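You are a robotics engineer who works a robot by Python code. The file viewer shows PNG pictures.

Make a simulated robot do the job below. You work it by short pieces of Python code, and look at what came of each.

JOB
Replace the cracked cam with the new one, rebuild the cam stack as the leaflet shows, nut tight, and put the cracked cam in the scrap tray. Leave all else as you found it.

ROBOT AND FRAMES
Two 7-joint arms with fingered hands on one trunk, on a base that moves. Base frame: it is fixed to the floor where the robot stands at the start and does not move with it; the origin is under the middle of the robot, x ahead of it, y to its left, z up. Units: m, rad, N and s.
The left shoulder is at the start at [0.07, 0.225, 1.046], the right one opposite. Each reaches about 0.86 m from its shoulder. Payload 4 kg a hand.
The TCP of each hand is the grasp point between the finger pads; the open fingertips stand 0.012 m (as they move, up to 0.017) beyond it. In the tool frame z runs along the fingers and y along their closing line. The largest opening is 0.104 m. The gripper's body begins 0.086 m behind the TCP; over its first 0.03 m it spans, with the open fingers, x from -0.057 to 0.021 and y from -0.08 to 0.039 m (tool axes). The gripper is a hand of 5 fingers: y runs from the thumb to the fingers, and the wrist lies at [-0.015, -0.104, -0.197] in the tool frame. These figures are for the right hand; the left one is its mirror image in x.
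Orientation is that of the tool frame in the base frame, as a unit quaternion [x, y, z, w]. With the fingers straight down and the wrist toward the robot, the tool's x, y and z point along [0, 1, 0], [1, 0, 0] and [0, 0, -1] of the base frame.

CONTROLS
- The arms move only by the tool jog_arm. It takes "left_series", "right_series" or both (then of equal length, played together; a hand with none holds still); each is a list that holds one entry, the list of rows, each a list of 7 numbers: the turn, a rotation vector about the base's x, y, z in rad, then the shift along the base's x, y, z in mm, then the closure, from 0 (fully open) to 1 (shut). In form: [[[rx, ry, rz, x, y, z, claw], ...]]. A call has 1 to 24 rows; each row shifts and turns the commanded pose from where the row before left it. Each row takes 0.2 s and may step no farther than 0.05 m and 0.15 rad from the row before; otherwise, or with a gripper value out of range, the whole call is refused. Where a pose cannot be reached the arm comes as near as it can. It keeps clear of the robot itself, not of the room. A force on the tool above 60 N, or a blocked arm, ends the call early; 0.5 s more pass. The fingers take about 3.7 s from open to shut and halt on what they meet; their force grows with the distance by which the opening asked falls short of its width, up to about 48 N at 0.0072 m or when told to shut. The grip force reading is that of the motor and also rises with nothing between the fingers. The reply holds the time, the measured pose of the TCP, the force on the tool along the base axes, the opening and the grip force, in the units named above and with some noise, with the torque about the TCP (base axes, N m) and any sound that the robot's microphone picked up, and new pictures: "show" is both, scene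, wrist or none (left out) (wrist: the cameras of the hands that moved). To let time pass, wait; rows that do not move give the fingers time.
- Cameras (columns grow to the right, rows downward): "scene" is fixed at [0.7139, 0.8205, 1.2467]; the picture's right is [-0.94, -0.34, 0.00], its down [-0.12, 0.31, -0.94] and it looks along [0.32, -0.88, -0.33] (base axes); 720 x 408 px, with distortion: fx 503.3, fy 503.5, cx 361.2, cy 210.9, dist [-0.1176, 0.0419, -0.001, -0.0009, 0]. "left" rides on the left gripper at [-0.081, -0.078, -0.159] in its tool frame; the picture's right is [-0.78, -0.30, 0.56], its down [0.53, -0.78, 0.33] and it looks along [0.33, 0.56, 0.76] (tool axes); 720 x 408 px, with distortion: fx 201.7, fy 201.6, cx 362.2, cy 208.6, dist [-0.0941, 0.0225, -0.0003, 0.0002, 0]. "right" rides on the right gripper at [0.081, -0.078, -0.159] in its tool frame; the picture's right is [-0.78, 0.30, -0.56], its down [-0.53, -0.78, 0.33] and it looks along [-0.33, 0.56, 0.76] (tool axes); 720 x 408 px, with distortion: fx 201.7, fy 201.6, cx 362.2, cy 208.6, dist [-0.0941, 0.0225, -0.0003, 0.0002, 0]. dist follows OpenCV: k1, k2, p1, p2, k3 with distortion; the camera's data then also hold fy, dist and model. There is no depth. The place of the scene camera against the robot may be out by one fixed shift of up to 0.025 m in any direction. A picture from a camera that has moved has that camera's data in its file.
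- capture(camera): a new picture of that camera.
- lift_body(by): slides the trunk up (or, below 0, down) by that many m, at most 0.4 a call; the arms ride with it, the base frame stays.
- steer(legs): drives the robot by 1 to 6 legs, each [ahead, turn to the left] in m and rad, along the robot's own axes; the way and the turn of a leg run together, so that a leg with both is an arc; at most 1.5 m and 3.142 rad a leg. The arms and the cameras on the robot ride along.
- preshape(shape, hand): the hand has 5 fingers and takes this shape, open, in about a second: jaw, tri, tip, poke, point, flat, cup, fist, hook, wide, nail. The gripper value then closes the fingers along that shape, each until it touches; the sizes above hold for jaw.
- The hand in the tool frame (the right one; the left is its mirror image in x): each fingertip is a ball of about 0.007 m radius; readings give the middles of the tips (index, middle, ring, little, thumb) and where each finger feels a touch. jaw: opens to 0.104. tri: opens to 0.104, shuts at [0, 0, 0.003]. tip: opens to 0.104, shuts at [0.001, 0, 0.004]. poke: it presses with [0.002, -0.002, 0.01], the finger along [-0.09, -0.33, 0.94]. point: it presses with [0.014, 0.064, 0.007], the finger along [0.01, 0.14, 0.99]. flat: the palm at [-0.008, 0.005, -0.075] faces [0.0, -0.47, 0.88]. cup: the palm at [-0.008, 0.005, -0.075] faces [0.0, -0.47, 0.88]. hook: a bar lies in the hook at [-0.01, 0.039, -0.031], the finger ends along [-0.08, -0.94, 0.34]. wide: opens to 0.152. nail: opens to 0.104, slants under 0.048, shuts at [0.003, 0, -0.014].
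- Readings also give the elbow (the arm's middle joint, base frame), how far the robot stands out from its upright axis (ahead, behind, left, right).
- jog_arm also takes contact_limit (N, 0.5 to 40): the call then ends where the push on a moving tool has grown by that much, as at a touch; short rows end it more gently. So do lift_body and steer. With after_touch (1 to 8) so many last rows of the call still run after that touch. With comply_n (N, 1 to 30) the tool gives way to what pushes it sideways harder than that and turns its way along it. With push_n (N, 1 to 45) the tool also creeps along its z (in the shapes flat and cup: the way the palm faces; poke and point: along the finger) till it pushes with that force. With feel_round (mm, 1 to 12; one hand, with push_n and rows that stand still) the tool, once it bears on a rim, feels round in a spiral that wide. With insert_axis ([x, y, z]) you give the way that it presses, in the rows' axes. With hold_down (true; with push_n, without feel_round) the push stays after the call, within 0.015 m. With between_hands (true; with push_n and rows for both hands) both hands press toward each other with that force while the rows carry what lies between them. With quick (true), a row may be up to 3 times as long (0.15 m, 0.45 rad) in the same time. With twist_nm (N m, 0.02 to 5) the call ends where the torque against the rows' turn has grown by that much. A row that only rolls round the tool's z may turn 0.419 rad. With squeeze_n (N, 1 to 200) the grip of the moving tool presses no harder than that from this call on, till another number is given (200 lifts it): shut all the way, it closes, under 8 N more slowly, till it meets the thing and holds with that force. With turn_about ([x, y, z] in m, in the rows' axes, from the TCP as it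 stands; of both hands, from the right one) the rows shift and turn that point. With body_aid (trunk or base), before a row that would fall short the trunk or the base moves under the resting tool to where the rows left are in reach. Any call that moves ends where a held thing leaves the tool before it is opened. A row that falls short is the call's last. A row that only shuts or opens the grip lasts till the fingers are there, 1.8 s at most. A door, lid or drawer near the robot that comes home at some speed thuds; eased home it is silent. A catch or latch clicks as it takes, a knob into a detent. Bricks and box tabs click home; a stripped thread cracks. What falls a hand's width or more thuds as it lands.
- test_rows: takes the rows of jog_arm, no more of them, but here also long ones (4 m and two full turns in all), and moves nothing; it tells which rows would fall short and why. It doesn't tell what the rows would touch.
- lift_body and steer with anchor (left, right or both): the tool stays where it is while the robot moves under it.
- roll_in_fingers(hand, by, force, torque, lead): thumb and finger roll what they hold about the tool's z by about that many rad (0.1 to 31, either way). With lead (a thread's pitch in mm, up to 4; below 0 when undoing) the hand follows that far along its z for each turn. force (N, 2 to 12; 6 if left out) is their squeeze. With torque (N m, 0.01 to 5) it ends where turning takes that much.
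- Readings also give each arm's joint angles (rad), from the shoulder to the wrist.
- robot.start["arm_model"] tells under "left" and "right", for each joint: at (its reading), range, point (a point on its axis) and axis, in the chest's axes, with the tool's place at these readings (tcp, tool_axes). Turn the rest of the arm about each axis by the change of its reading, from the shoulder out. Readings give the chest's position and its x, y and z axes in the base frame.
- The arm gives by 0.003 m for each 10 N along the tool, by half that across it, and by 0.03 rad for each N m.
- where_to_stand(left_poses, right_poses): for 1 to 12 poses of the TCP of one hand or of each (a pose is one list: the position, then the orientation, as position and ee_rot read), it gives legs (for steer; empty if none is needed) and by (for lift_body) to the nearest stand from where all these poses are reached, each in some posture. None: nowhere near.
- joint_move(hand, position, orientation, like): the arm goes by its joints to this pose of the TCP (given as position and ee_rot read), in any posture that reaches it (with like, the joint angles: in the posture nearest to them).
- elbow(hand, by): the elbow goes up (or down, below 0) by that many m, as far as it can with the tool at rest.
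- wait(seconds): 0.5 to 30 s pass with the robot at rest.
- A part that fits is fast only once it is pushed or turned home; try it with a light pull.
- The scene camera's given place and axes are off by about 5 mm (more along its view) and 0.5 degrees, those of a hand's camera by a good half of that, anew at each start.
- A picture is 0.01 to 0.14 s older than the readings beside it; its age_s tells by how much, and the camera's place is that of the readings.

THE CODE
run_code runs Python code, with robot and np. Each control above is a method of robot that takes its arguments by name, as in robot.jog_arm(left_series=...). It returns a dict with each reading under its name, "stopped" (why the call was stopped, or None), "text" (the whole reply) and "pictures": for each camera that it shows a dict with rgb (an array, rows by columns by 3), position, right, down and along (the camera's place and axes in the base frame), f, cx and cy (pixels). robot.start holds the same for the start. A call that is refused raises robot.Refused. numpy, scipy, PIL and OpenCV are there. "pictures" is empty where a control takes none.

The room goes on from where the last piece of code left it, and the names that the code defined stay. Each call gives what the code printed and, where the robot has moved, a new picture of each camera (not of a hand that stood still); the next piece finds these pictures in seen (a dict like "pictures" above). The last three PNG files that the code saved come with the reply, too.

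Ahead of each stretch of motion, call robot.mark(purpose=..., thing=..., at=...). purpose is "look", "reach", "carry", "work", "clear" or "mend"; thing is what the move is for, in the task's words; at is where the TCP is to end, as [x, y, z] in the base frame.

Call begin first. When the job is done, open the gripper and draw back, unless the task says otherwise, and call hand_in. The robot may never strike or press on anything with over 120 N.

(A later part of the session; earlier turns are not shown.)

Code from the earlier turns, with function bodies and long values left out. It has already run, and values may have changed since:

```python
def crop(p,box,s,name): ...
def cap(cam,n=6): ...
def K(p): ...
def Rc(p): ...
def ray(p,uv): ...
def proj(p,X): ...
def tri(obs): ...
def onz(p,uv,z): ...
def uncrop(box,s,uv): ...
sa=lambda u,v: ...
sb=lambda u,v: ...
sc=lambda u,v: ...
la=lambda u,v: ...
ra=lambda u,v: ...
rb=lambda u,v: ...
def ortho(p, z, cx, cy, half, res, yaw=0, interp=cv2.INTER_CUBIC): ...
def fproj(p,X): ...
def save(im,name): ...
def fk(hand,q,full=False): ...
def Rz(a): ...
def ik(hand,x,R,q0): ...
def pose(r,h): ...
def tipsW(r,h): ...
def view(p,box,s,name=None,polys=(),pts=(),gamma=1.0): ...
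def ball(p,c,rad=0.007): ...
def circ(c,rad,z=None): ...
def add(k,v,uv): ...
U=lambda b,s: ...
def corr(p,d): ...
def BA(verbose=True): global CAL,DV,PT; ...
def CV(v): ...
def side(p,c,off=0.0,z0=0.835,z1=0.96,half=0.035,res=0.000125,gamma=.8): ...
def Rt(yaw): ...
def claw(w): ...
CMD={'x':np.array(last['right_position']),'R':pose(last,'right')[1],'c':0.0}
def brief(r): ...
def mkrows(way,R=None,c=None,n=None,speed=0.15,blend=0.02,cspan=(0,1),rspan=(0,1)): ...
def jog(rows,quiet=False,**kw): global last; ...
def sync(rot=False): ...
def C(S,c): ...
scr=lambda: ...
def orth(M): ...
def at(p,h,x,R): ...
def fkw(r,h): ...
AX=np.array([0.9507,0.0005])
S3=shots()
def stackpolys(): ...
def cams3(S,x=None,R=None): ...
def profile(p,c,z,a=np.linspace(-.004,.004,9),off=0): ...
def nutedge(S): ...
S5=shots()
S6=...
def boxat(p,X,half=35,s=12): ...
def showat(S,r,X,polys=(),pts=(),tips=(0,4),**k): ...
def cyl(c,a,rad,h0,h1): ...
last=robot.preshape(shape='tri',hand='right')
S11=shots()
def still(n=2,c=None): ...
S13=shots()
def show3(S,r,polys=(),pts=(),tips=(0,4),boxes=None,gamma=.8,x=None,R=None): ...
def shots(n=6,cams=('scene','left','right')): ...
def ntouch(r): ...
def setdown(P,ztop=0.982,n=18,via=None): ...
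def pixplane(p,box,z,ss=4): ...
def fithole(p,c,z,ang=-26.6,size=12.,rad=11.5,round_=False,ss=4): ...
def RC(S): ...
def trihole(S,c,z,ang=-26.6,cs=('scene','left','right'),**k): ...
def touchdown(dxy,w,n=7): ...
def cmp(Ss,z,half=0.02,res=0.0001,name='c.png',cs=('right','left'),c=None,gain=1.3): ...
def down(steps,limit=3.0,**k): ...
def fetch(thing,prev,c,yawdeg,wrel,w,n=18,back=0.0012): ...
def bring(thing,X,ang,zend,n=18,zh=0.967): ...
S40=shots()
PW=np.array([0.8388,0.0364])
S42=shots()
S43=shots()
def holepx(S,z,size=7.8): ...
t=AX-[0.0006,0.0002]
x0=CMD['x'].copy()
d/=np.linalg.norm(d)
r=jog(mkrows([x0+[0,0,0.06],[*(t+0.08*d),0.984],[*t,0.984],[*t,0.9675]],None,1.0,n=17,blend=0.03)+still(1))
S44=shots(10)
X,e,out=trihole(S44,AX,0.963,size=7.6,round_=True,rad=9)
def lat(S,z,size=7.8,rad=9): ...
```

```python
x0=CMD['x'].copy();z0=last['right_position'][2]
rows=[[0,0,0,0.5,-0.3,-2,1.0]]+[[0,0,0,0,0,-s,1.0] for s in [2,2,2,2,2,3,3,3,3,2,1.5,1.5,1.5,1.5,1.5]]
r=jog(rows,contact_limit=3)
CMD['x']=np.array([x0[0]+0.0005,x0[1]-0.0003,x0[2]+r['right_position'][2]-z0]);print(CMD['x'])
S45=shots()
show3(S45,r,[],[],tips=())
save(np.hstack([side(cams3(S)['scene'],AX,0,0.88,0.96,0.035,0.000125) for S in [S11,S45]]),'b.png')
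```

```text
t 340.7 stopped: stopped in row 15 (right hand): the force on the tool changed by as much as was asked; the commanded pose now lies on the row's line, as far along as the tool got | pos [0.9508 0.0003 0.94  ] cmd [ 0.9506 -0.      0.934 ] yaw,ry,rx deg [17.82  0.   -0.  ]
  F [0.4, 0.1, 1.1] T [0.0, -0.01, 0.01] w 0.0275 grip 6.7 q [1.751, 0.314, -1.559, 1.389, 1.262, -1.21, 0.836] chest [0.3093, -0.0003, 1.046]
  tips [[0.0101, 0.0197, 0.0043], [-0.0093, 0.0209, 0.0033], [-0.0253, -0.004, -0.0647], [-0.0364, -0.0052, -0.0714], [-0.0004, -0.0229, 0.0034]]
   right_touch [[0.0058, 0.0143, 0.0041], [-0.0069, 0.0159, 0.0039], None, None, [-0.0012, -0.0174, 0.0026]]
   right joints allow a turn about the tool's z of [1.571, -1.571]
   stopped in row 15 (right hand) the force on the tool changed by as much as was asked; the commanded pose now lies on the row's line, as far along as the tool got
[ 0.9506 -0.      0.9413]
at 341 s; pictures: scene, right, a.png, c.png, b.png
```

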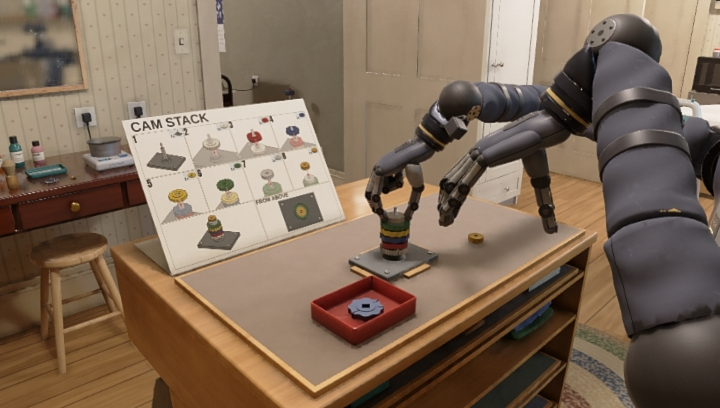

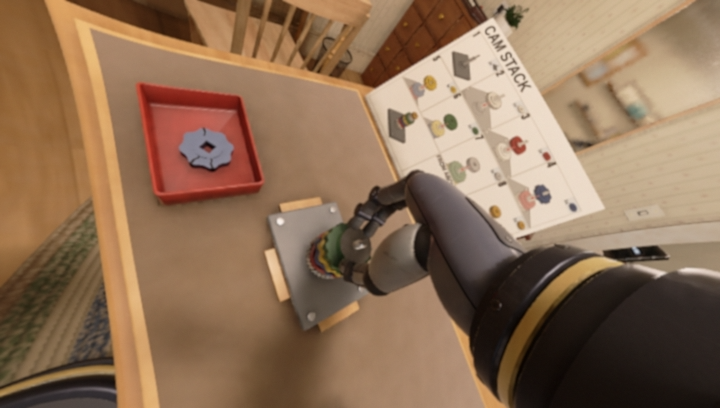

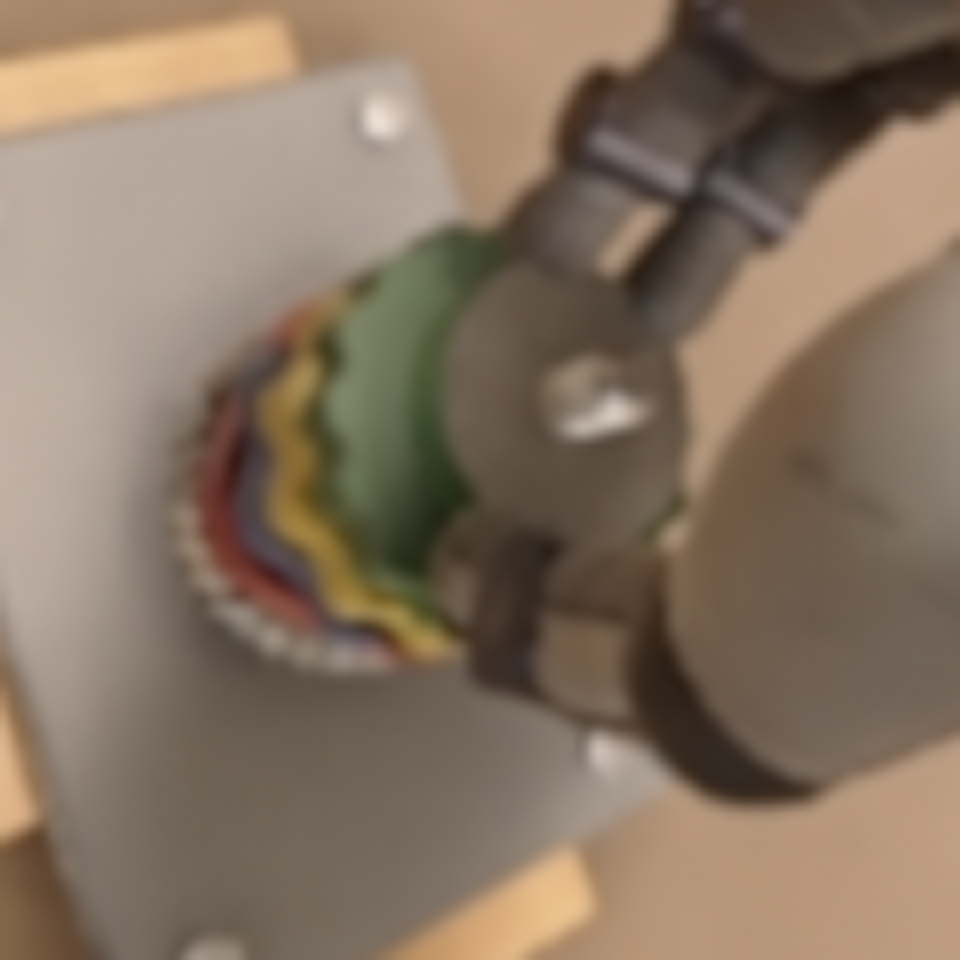

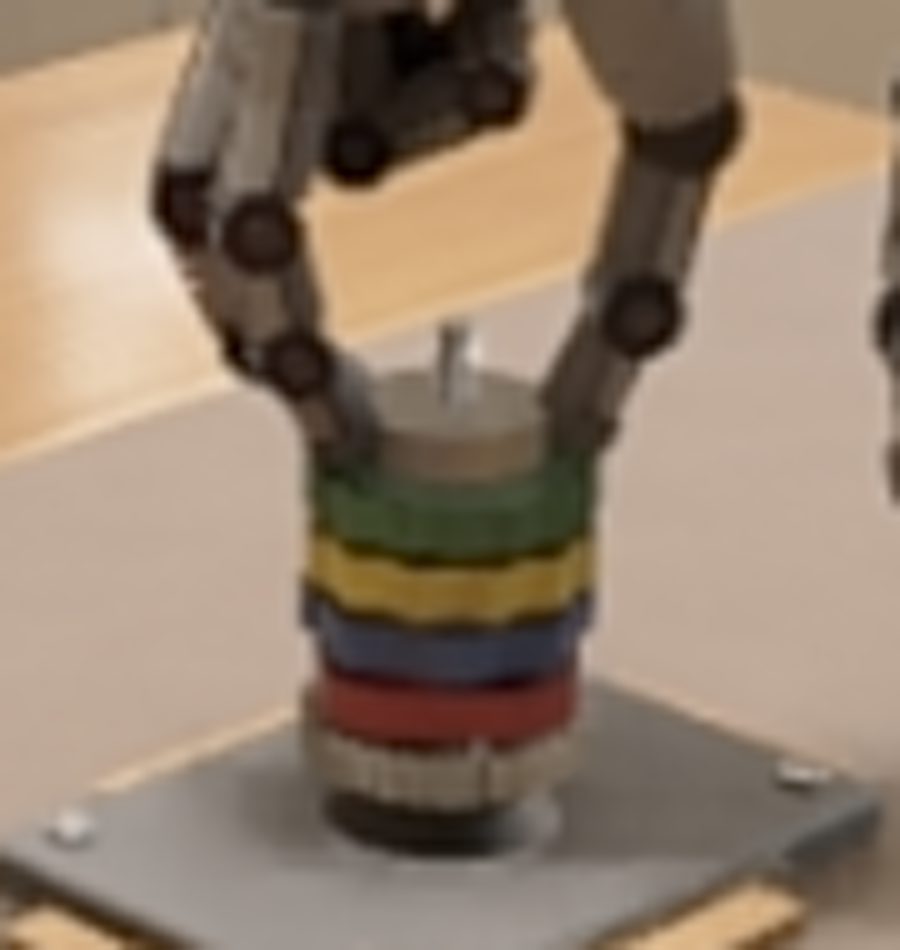

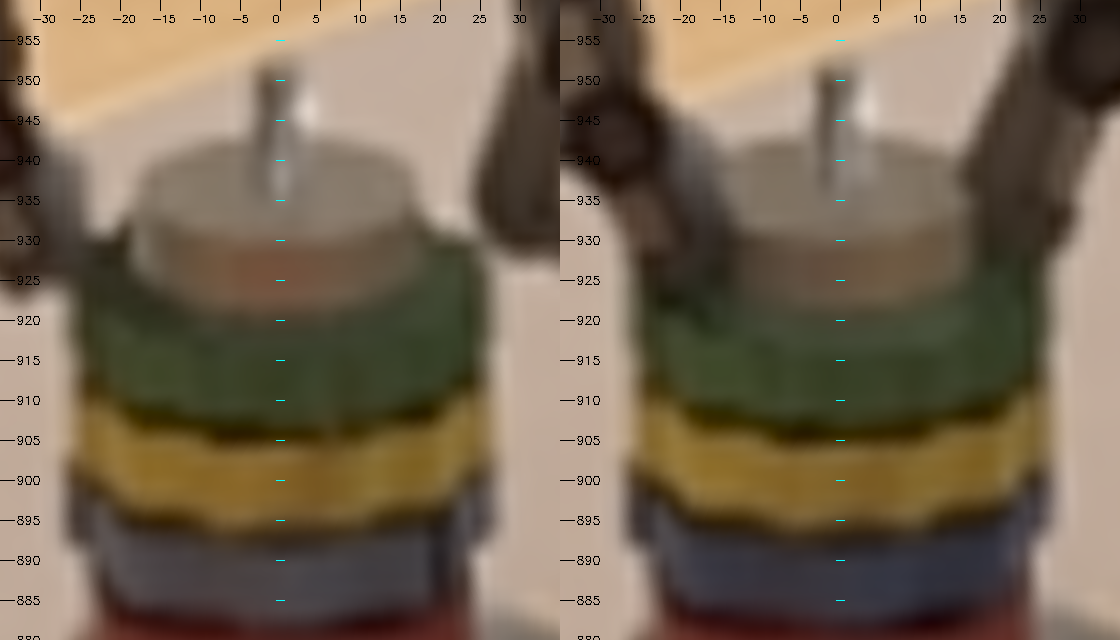

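```python
CMD['x'][2]=0.9397
PN=np.array([0.8223,-0.1507])
r=fetch("nut","washer",PN,18.0,0.046,0.042,n=17,back=0.0008)
S46=shots()
print(trihole(S46,PN,0.856,size=8,round_=True,rad=9))
showat(S46,r,[*PN,0.86],tips=(0,1,4))
```

```text
None 0.0451
t 345.8 stopped: None | pos [ 0.8211 -0.1507  0.8568] cmd [ 0.8215 -0.1509  0.859 ] yaw,ry,rx deg [17.82  0.   -0.  ]
  F [-0.2, 0.3, 0.2] T [0.04, -0.04, -0.02] w 0.0425 grip 0.1 q [1.614, 0.923, -1.595, 2.119, 1.07, -1.175, 0.991] chest [0.3094, -0.0004, 1.0463]
  tips [[0.0085, 0.0282, 0.0035], [-0.0079, 0.0278, 0.0044], [-0.0247, -0.0065, -0.055], [-0.0367, -0.0078, -0.0616], [0.0001, -0.0293, 0.0035]]
   right joints allow a turn about the tool's z of [2.618, -3.665]
(array([ 0.8223, -0.1506,  0.8566]), [array([-0.2, -0.1]), array([ 0.4, -0.9]), array([-1.2,  0.5])], [('scene', array([ 0.8221, -0.152 ]), -1386.3, 7.55), ('left', array([ 0.8218, -0.1502]), 142.49, 8.07), ('right', array([ 0.8241, -0.1515]), 408.98, 8.08)])
at 346 s; pictures: scene, right, a.png, b.png, c.png
```

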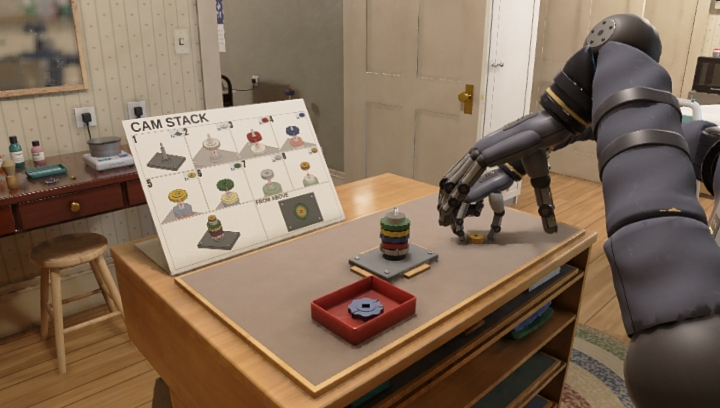

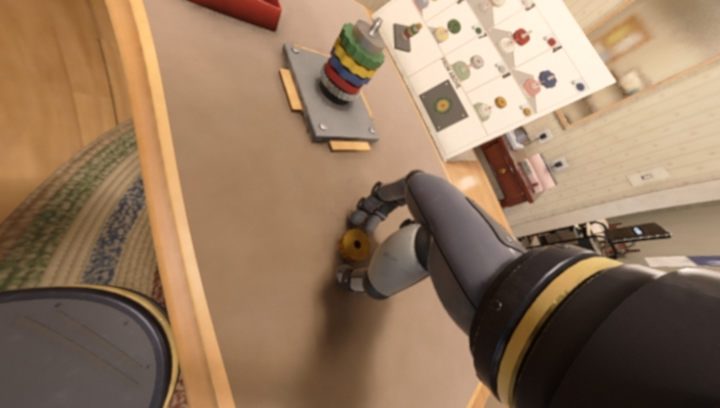

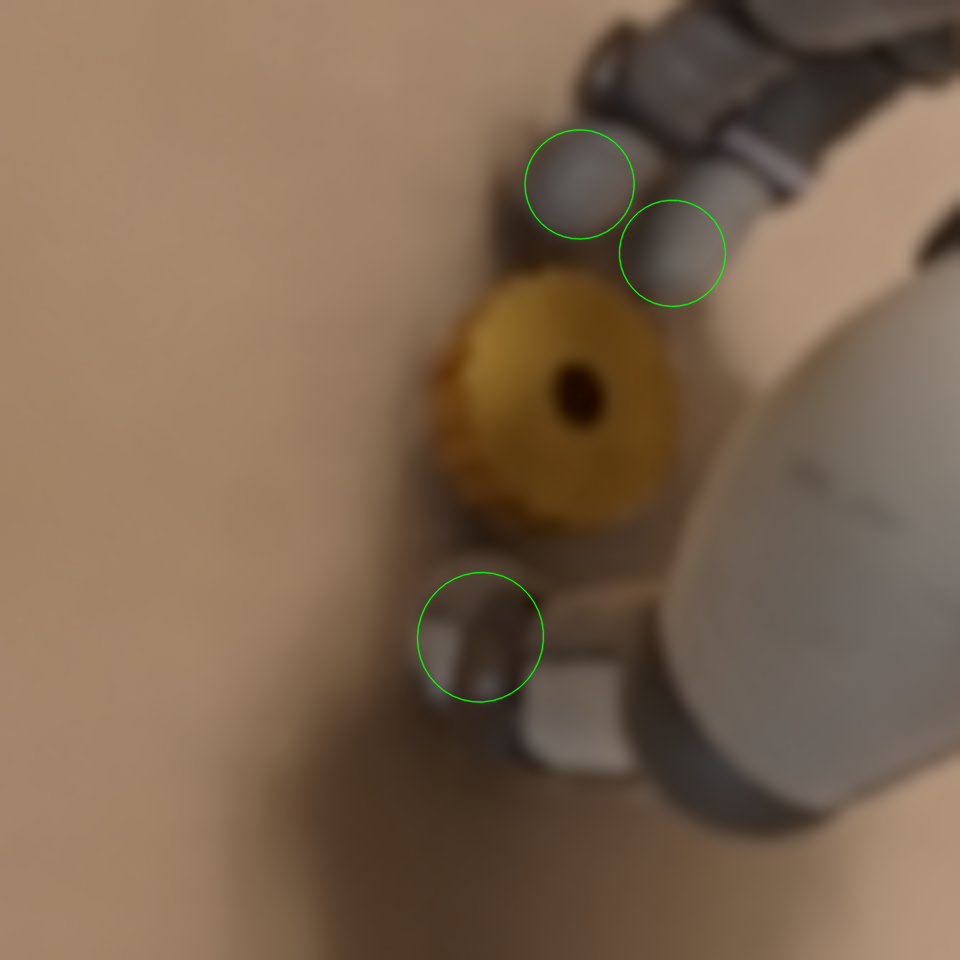

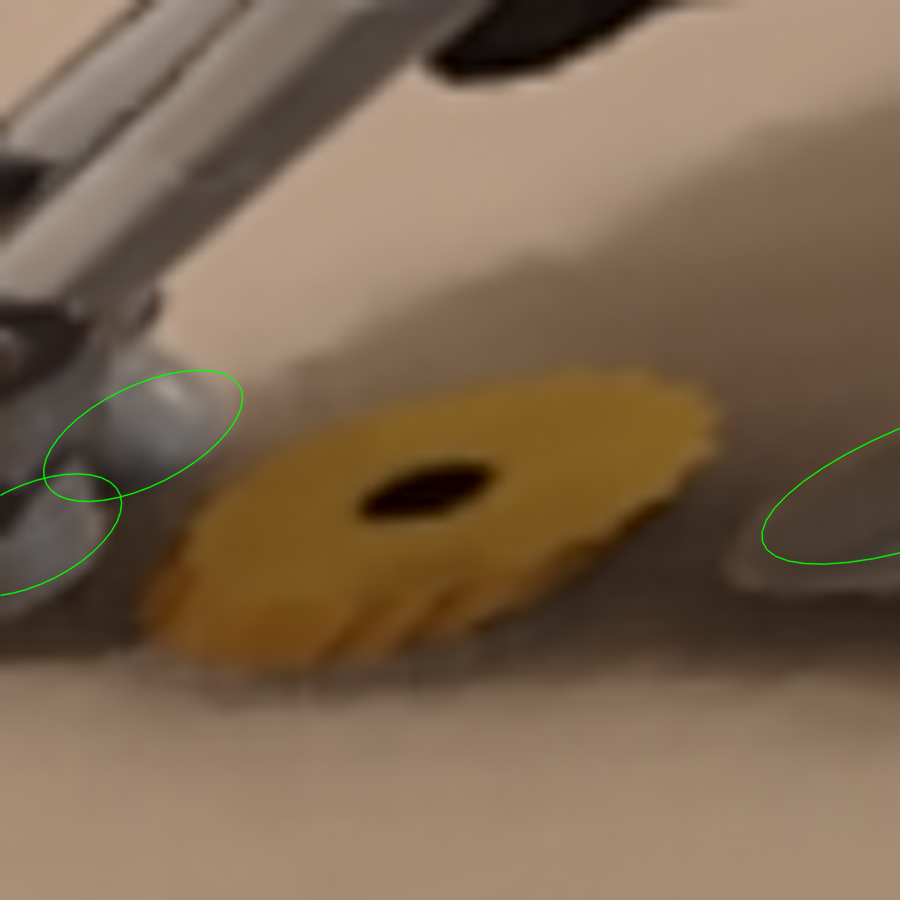

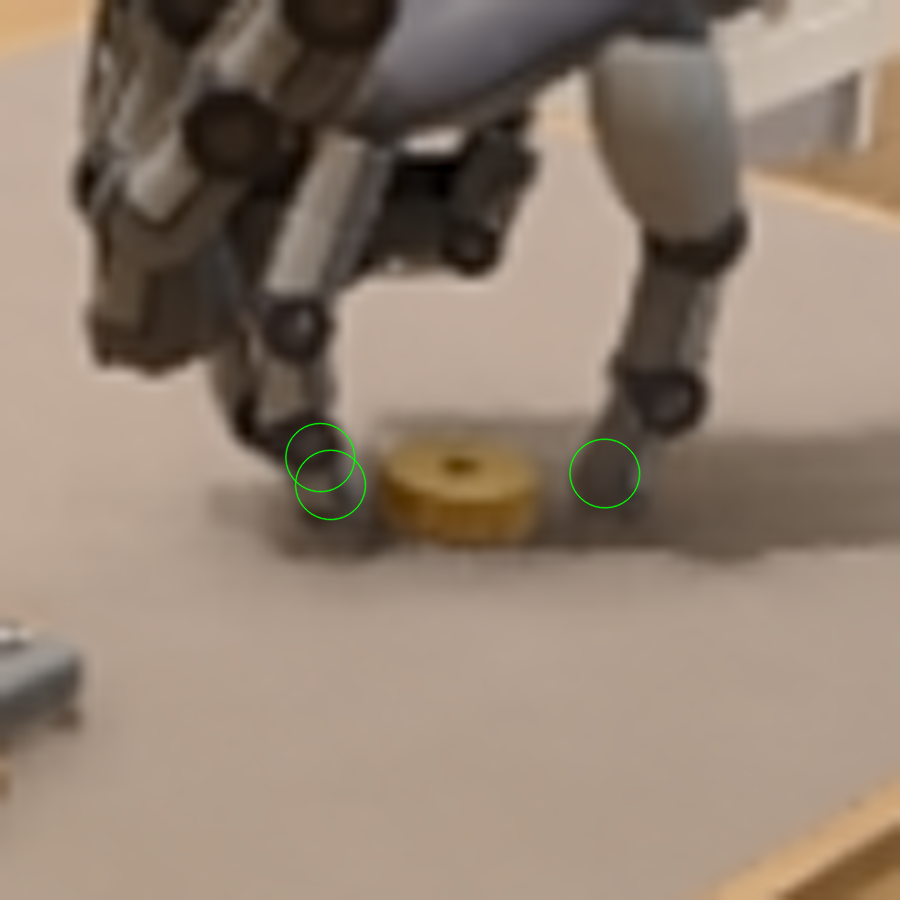

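```python
CMD['x'][2]=0.857
r=jog([[0,0,0,0.4,0,-1.8,claw(0.036)],[0,0,0,0,0,0,1.0]]+still(5,1.0),squeeze_n=7)
S47=shots();X,e,out=trihole(S47,PN,0.856,size=8,round_=True,rad=9);print(X,out);XN=X-CMD['x']
if ntouch(r)==3:
    robot.mark(purpose="carry",thing="nut",at=[*AX,0.954])
    r=jog([[0,0,0,0,0,s,1.0] for s in [1,1.5,2,2.5,2.5,2.5]])
S48=shots();print(holepx(S47,0.001),holepx(S48,0.001))
showat(S48,r,[*PN,0.86],tips=())
```

```text
t 348.2 stopped: None | pos [ 0.8213 -0.1508  0.8559] cmd [ 0.8219 -0.1509  0.8552] yaw,ry,rx deg [17.82  0.   -0.  ]
  F [-0.2, 0.6, -0.3] T [0.01, 0.01, -0.02] w 0.0241 grip 6.5 q [1.613, 0.927, -1.595, 2.119, 1.068, -1.171, 0.99] chest [0.3094, -0.0004, 1.0463]
  tips [[0.0089, 0.0158, 0.0039], [-0.0088, 0.0168, 0.0045], [-0.0247, -0.0047, -0.0642], [-0.0367, -0.0069, -0.0703], [0.0006, -0.0206, 0.0022]]
   right_mean force [-0.11, 0.04, 0.11]
   right_touch [[0.0061, 0.0117, 0.0037], [-0.0065, 0.0121, 0.0034], None, None, [-0.0011, -0.016, 0.0029]]
   right joints allow a turn about the tool's z of [2.618, -3.665]
[ 0.8208 -0.1508  0.8568] [('scene', array([ 0.8213, -0.1533]), 1046.31, 6.99), ('left', array([ 0.8209, -0.1512]), -813.89, 8.14), ('right', array([ 0.8214, -0.1512]), -401.34, 7.93)]
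t 349.7 stopped: None | pos [ 0.8225 -0.1499  0.8694] cmd [ 0.8219 -0.1509  0.8672] yaw,ry,rx deg [17.82 -0.16  0.03]
  F [0.4, 0.1, -0.8] T [0.02, -0.01, 0.02] w 0.0235 grip 6.8 q [1.632, 0.923, -1.578, 2.115, 1.1, -1.192, 0.979] chest [0.3095, -0.0003, 1.0463]
  tips [[0.0089, 0.0158, 0.0039], [-0.0088, 0.0168, 0.0045], [-0.0253, -0.0057, -0.0656], [-0.0378, -0.0062, -0.0702], [0.0006, -0.0206, 0.0022]]
   right_touch [[0.006, 0.0129, 0.0034], [-0.0069, 0.012, 0.0045], None, None, [-0.0017, -0.0156, 0.0031]]
   right joints allow a turn about the tool's z of [2.618, -3.665]
(array([357.2006, 245.1777]), np.float64(7.9)) (array([357.2228, 245.0846]), np.float64(8.18))
at 350 s; pictures: scene, right, a.png, b.png, c.png
```

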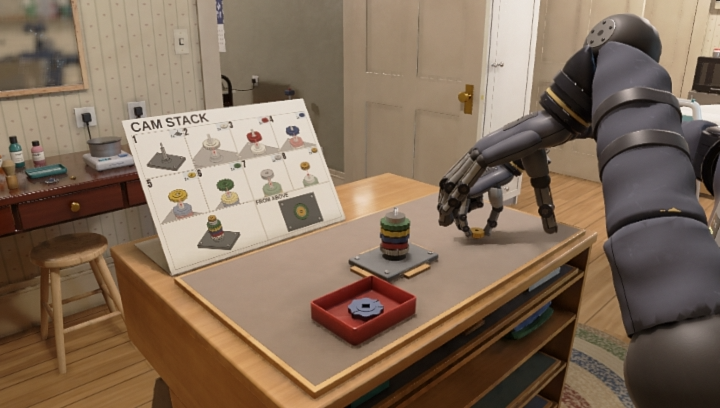

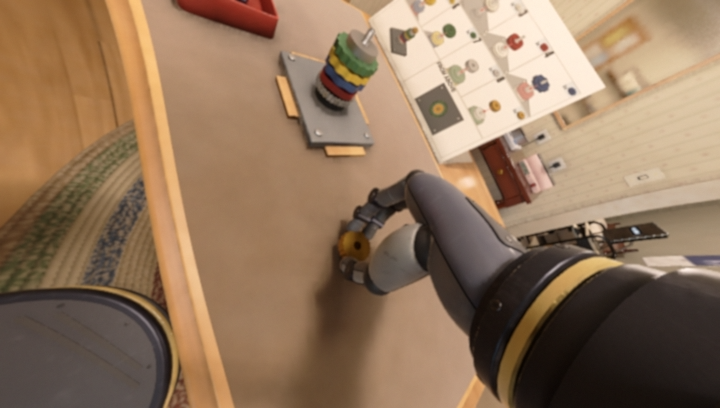

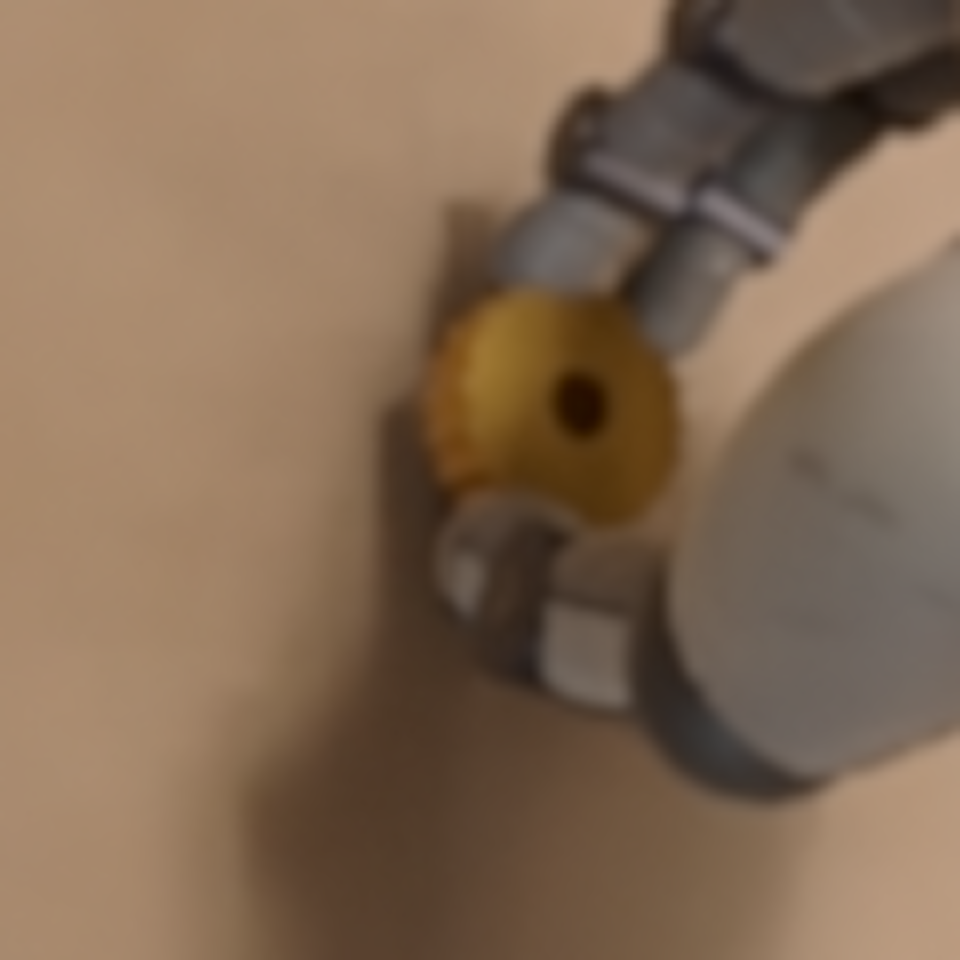

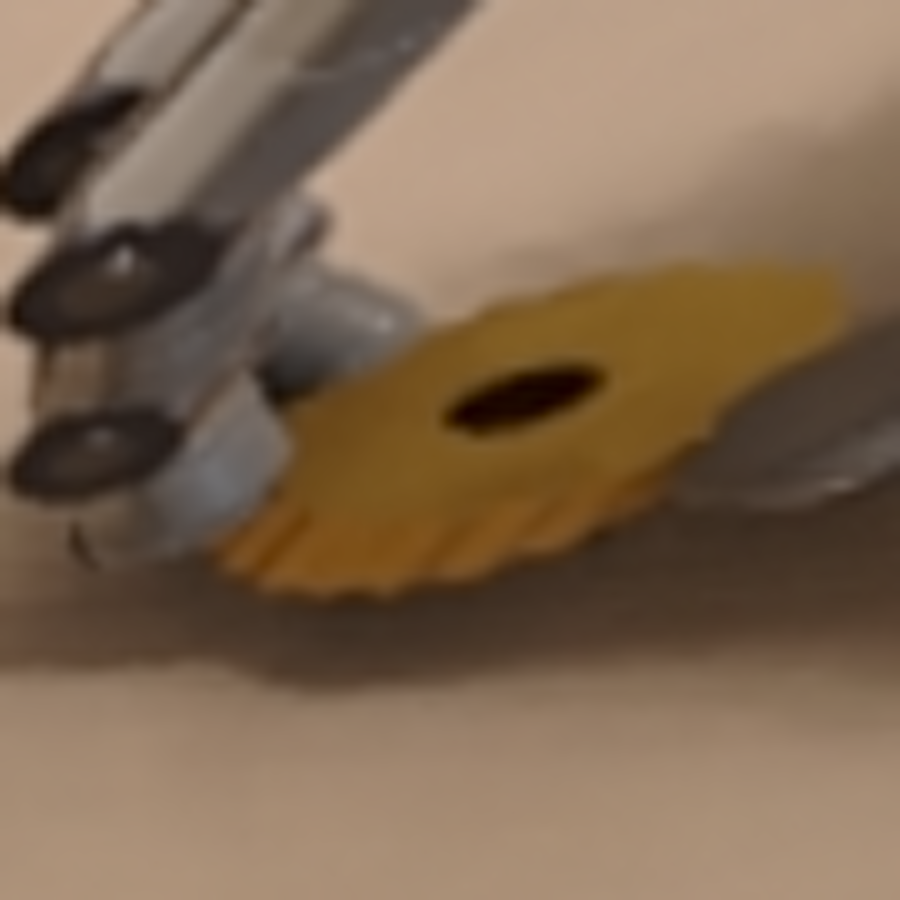

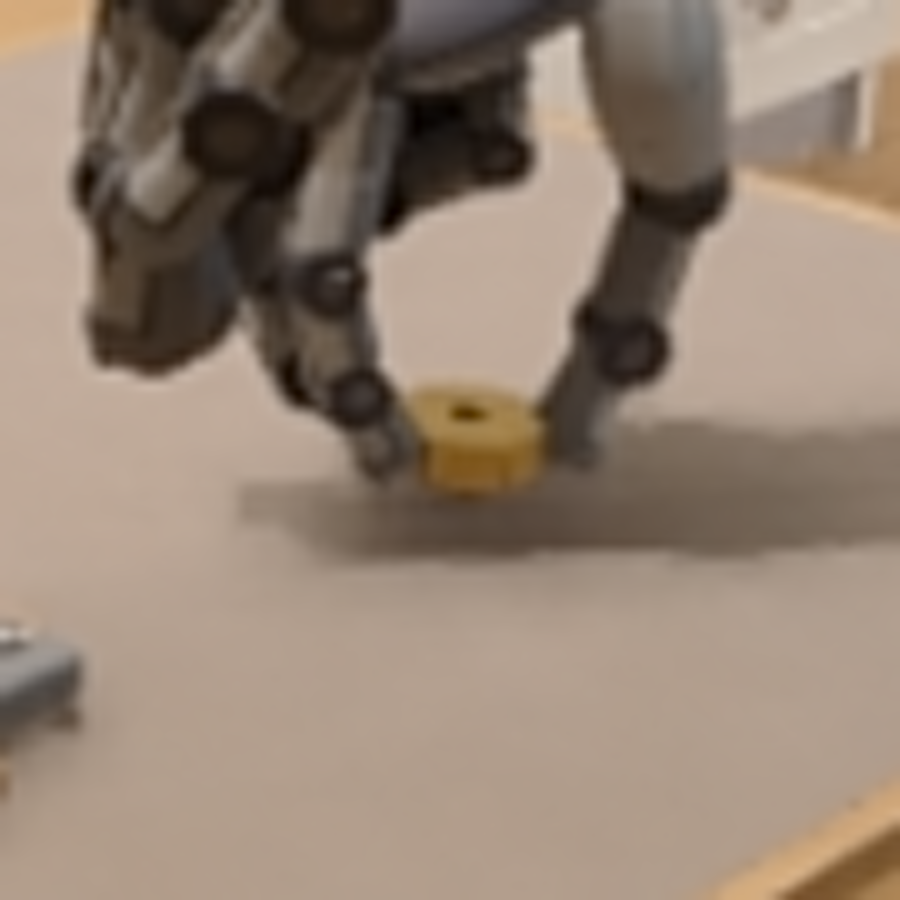

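```python
t=AX+[0.0009,-0.0001];x0=CMD['x'].copy();d=x0[:2]-t;d/=np.linalg.norm(d)
r=jog(mkrows([x0+[0,0,0.05],[*(t+0.08*d),0.984],[*t,0.984],[*t,0.9665]],None,1.0,n=18,blend=0.03)+still(1))
S49=shots(10);print(holepx(S49,0.001))
X,e,out=trihole(S49,AX,0.968,size=8,round_=True,rad=9);print(X,e,out);print(lat(S49,X[2]))
show3(S49,r,[circ([*AX,X[2]],0.0153)],scr(),tips=())
save(np.vstack([np.hstack([side(cams3(S)[c],AX,0,0.925,0.985,0.025,0.0001) for S in [S3,S49,S46]]) for c in ['scene','left']]),'b.png')
```

```text
t 353.8 stopped: None | pos [0.9511 0.0003 0.967 ] cmd [0.9516 0.0004 0.9665] yaw,ry,rx deg [17.82  0.   -0.  ]
  F [-0.2, -0.6, -0.6] T [-0.02, -0.02, -0.01] w 0.0234 grip 7.3 q [1.784, 0.3, -1.527, 1.356, 1.295, -1.251, 0.803] chest [0.3092, 0.0001, 1.0472]
  tips [[0.0089, 0.0158, 0.0039], [-0.0088, 0.0168, 0.0045], [-0.0253, -0.0042, -0.0661], [-0.0374, -0.0049, -0.0704], [0.0007, -0.0212, 0.0034]]
   right_touch [[0.0064, 0.0116, 0.0041], [-0.0065, 0.0124, 0.0042], None, None, [-0.001, -0.0161, 0.003]]
   right joints allow a turn about the tool's z of [1.571, -1.396]
(array([356.8197, 244.8642]), np.float64(7.69))
[0.9509 0.0011 0.9671] [array([-0.1,  0.1]), array([ 0.3, -0.5]), array([-0.5, -0.2])] [('scene', array([0.9503, 0.003 ]), -20.23, 7.86), ('left', array([0.9494, 0.0024]), 1524.44, 8.07), ('right', array([0.9506, 0.0009]), 2505.36, 7.67)]
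(array([0.2 , 1.06]), array([-0.17,  1.31]), array([0.9504, 0.0019, 0.9673]))
at 354 s; pictures: scene, right, a.png, c.png, b.png
```

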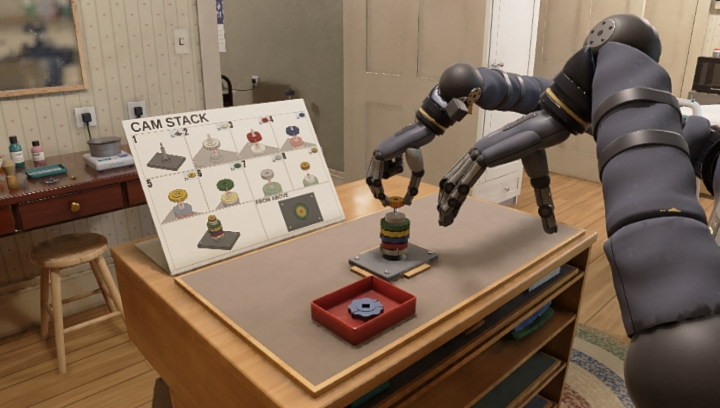

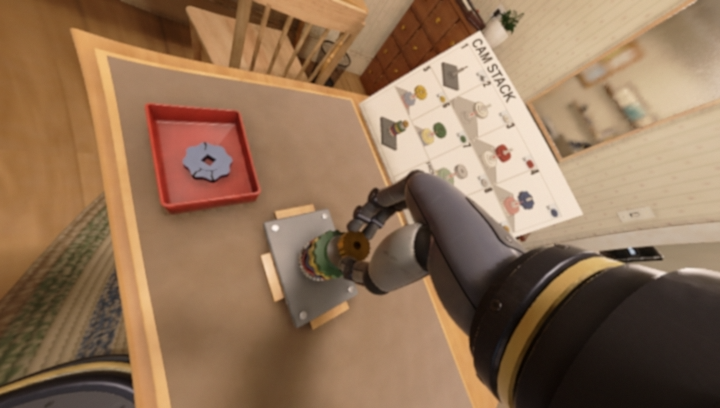

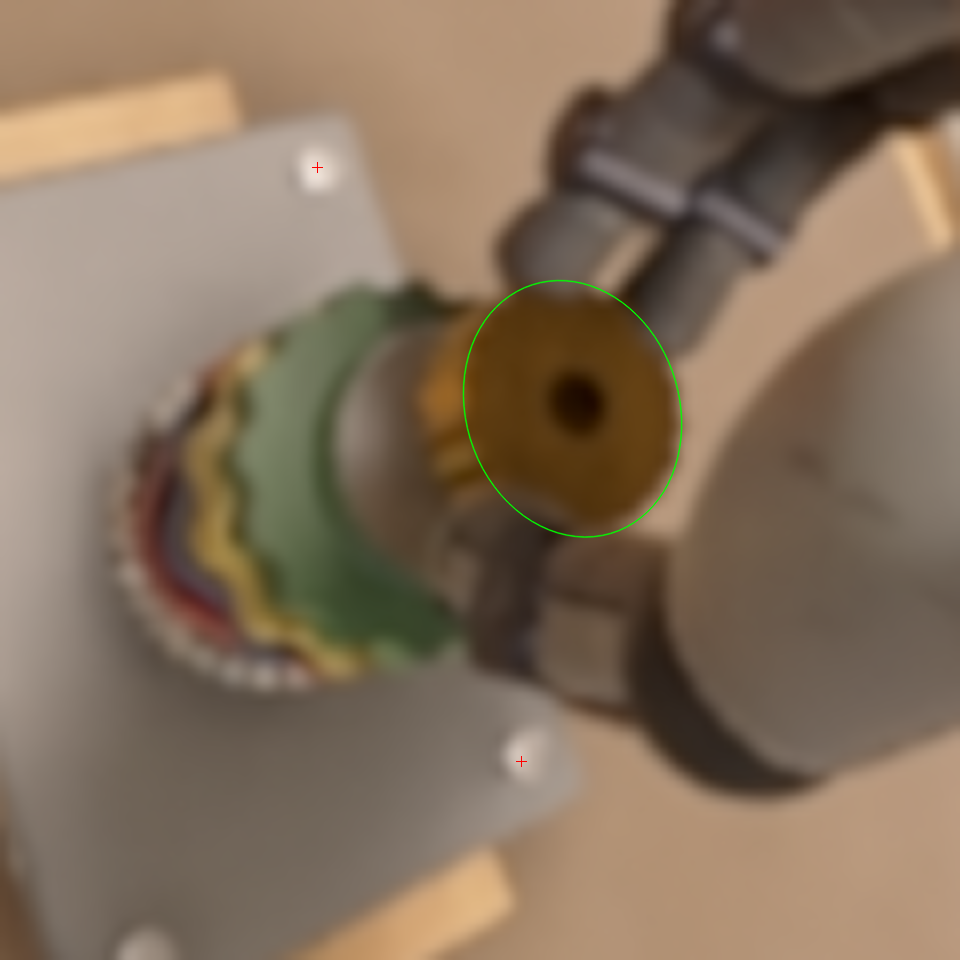

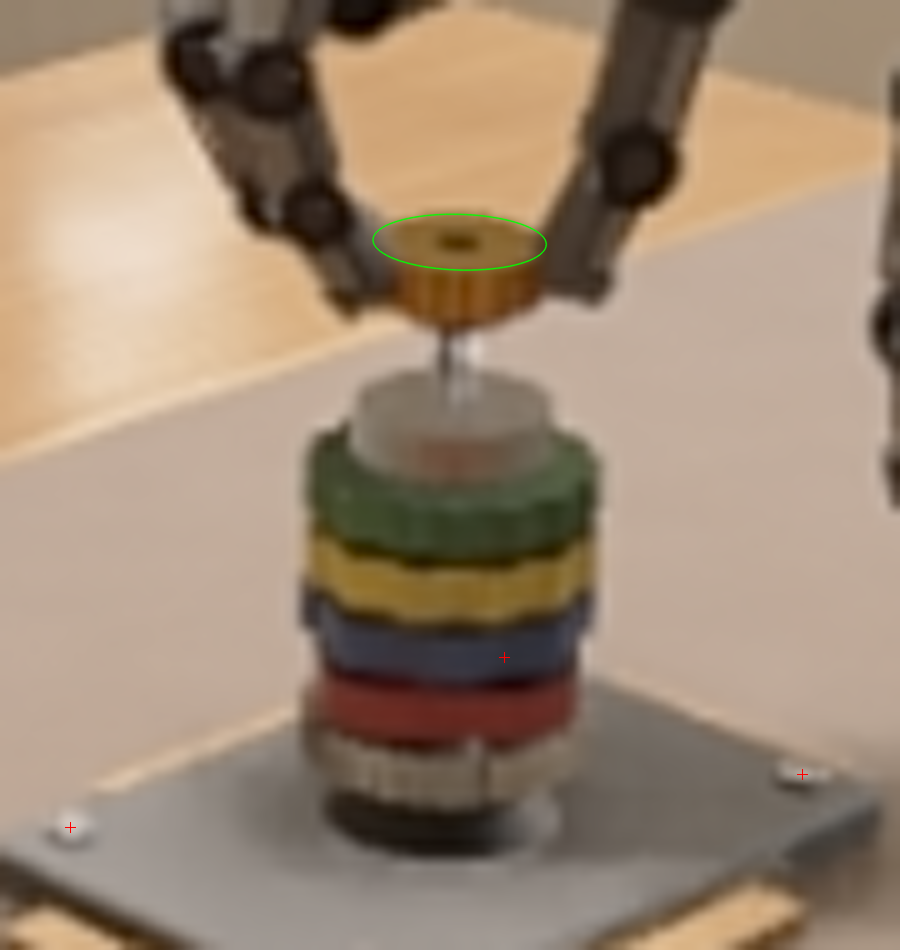

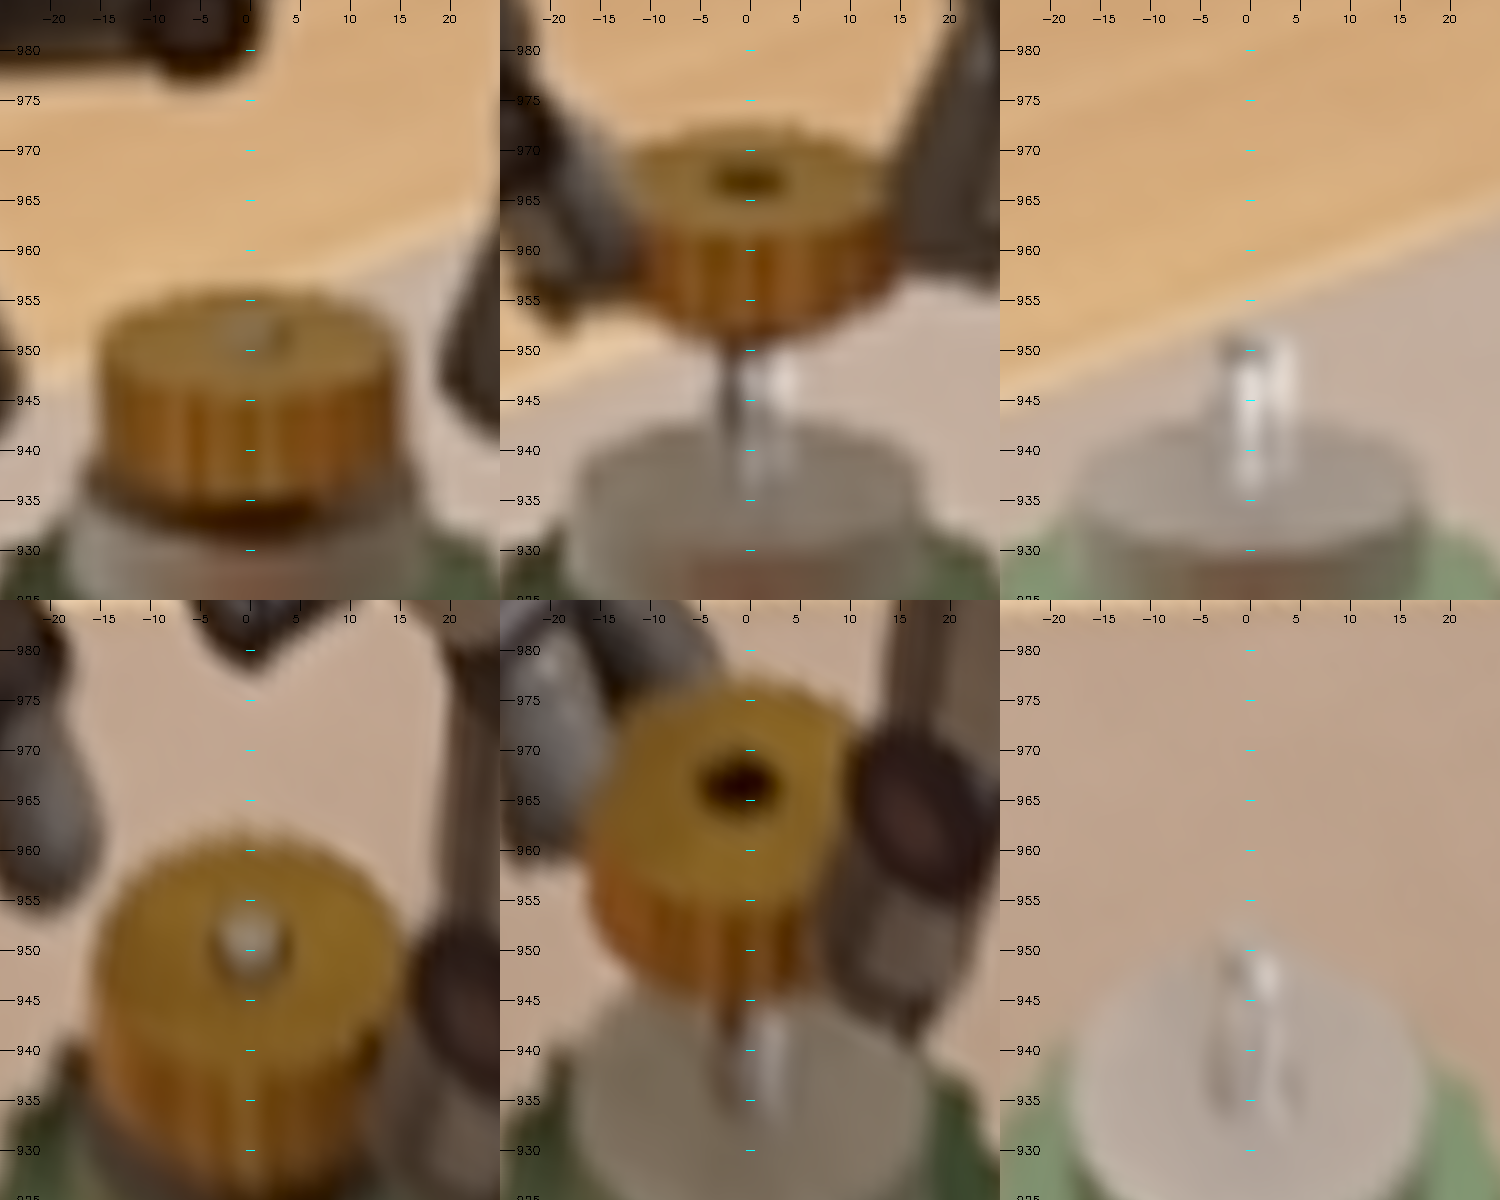

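```python
x0=CMD['x'].copy();z0=last['right_position'][2]
rows=[[0,0,0,0.1,-0.8,-1.5,1.0]]+[[0,0,0,0,0,-s,1.0] for s in [1.5,1.5,1.5,1.5,1.5,1.2,1,1,1,1,1,1,1]]
r=jog(rows,contact_limit=2.5)
CMD['x']=np.array([x0[0]+0.0001,x0[1]-0.0008,x0[2]+r['right_position'][2]-z0]);print(CMD['x'])
S50=shots(8);print(holepx(S50,0.001))
X,e,out=trihole(S50,AX,CMD['x'][2]+0.001,size=8,round_=True,rad=9);print(X,e);print(lat(S50,X[2]))
show3(S50,r,[],[],tips=())
save(np.vstack([np.hstack([side(cams3(S)[c],AX,0,0.925,0.975,0.025,0.0001) for S in [S3,S50,S5]]) for c in ['scene','left']]),'b.png')
```

```text
t 356.7 stopped: stopped in row 12 (right hand): the force on the tool changed by as much as was asked; the commanded pose now lies on the row's line, as far along as the tool got | pos [0.9513 0.0021 0.9559] cmd [ 0.9517 -0.0004  0.9493] yaw,ry,rx deg [17.82  0.   -0.  ]
  F [0.1, 0.0, -0.1] T [0.03, -0.02, -0.01] w 0.0228 grip 7.4 q [1.765, 0.307, -1.532, 1.37, 1.276, -1.239, 0.815] chest [0.309, 0.0001, 1.0471]
  tips [[0.0089, 0.0158, 0.0039], [-0.0088, 0.0168, 0.0045], [-0.0253, -0.0042, -0.0661], [-0.0374, -0.0049, -0.0704], [0.0, -0.0211, 0.0031]]
   right_touch [[0.0057, 0.012, 0.0037], [-0.0083, 0.0113, 0.0036], None, None, [-0.0008, -0.016, 0.0027]]
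   right joints allow a turn about the tool's z of [1.571, -1.396]
   stopped in row 12 (right hand) the force on the tool changed by as much as was asked; the commanded pose now lies on the row's line, as far along as the tool got
[ 0.9517 -0.0004  0.9554]
(array([357.1146, 244.9864]), np.float64(7.63))
[ 0.9512 -0.0001  0.9557] [array([-0.1,  0. ]), array([ 0.3, -0.5]), array([-0.6, -0.1])]
(array([0.1 , 0.17]), array([0.06, 0.16]), array([0.9506, 0.0008, 0.956 ]))
at 357 s; pictures: scene, right, a.png, c.png, b.png
```

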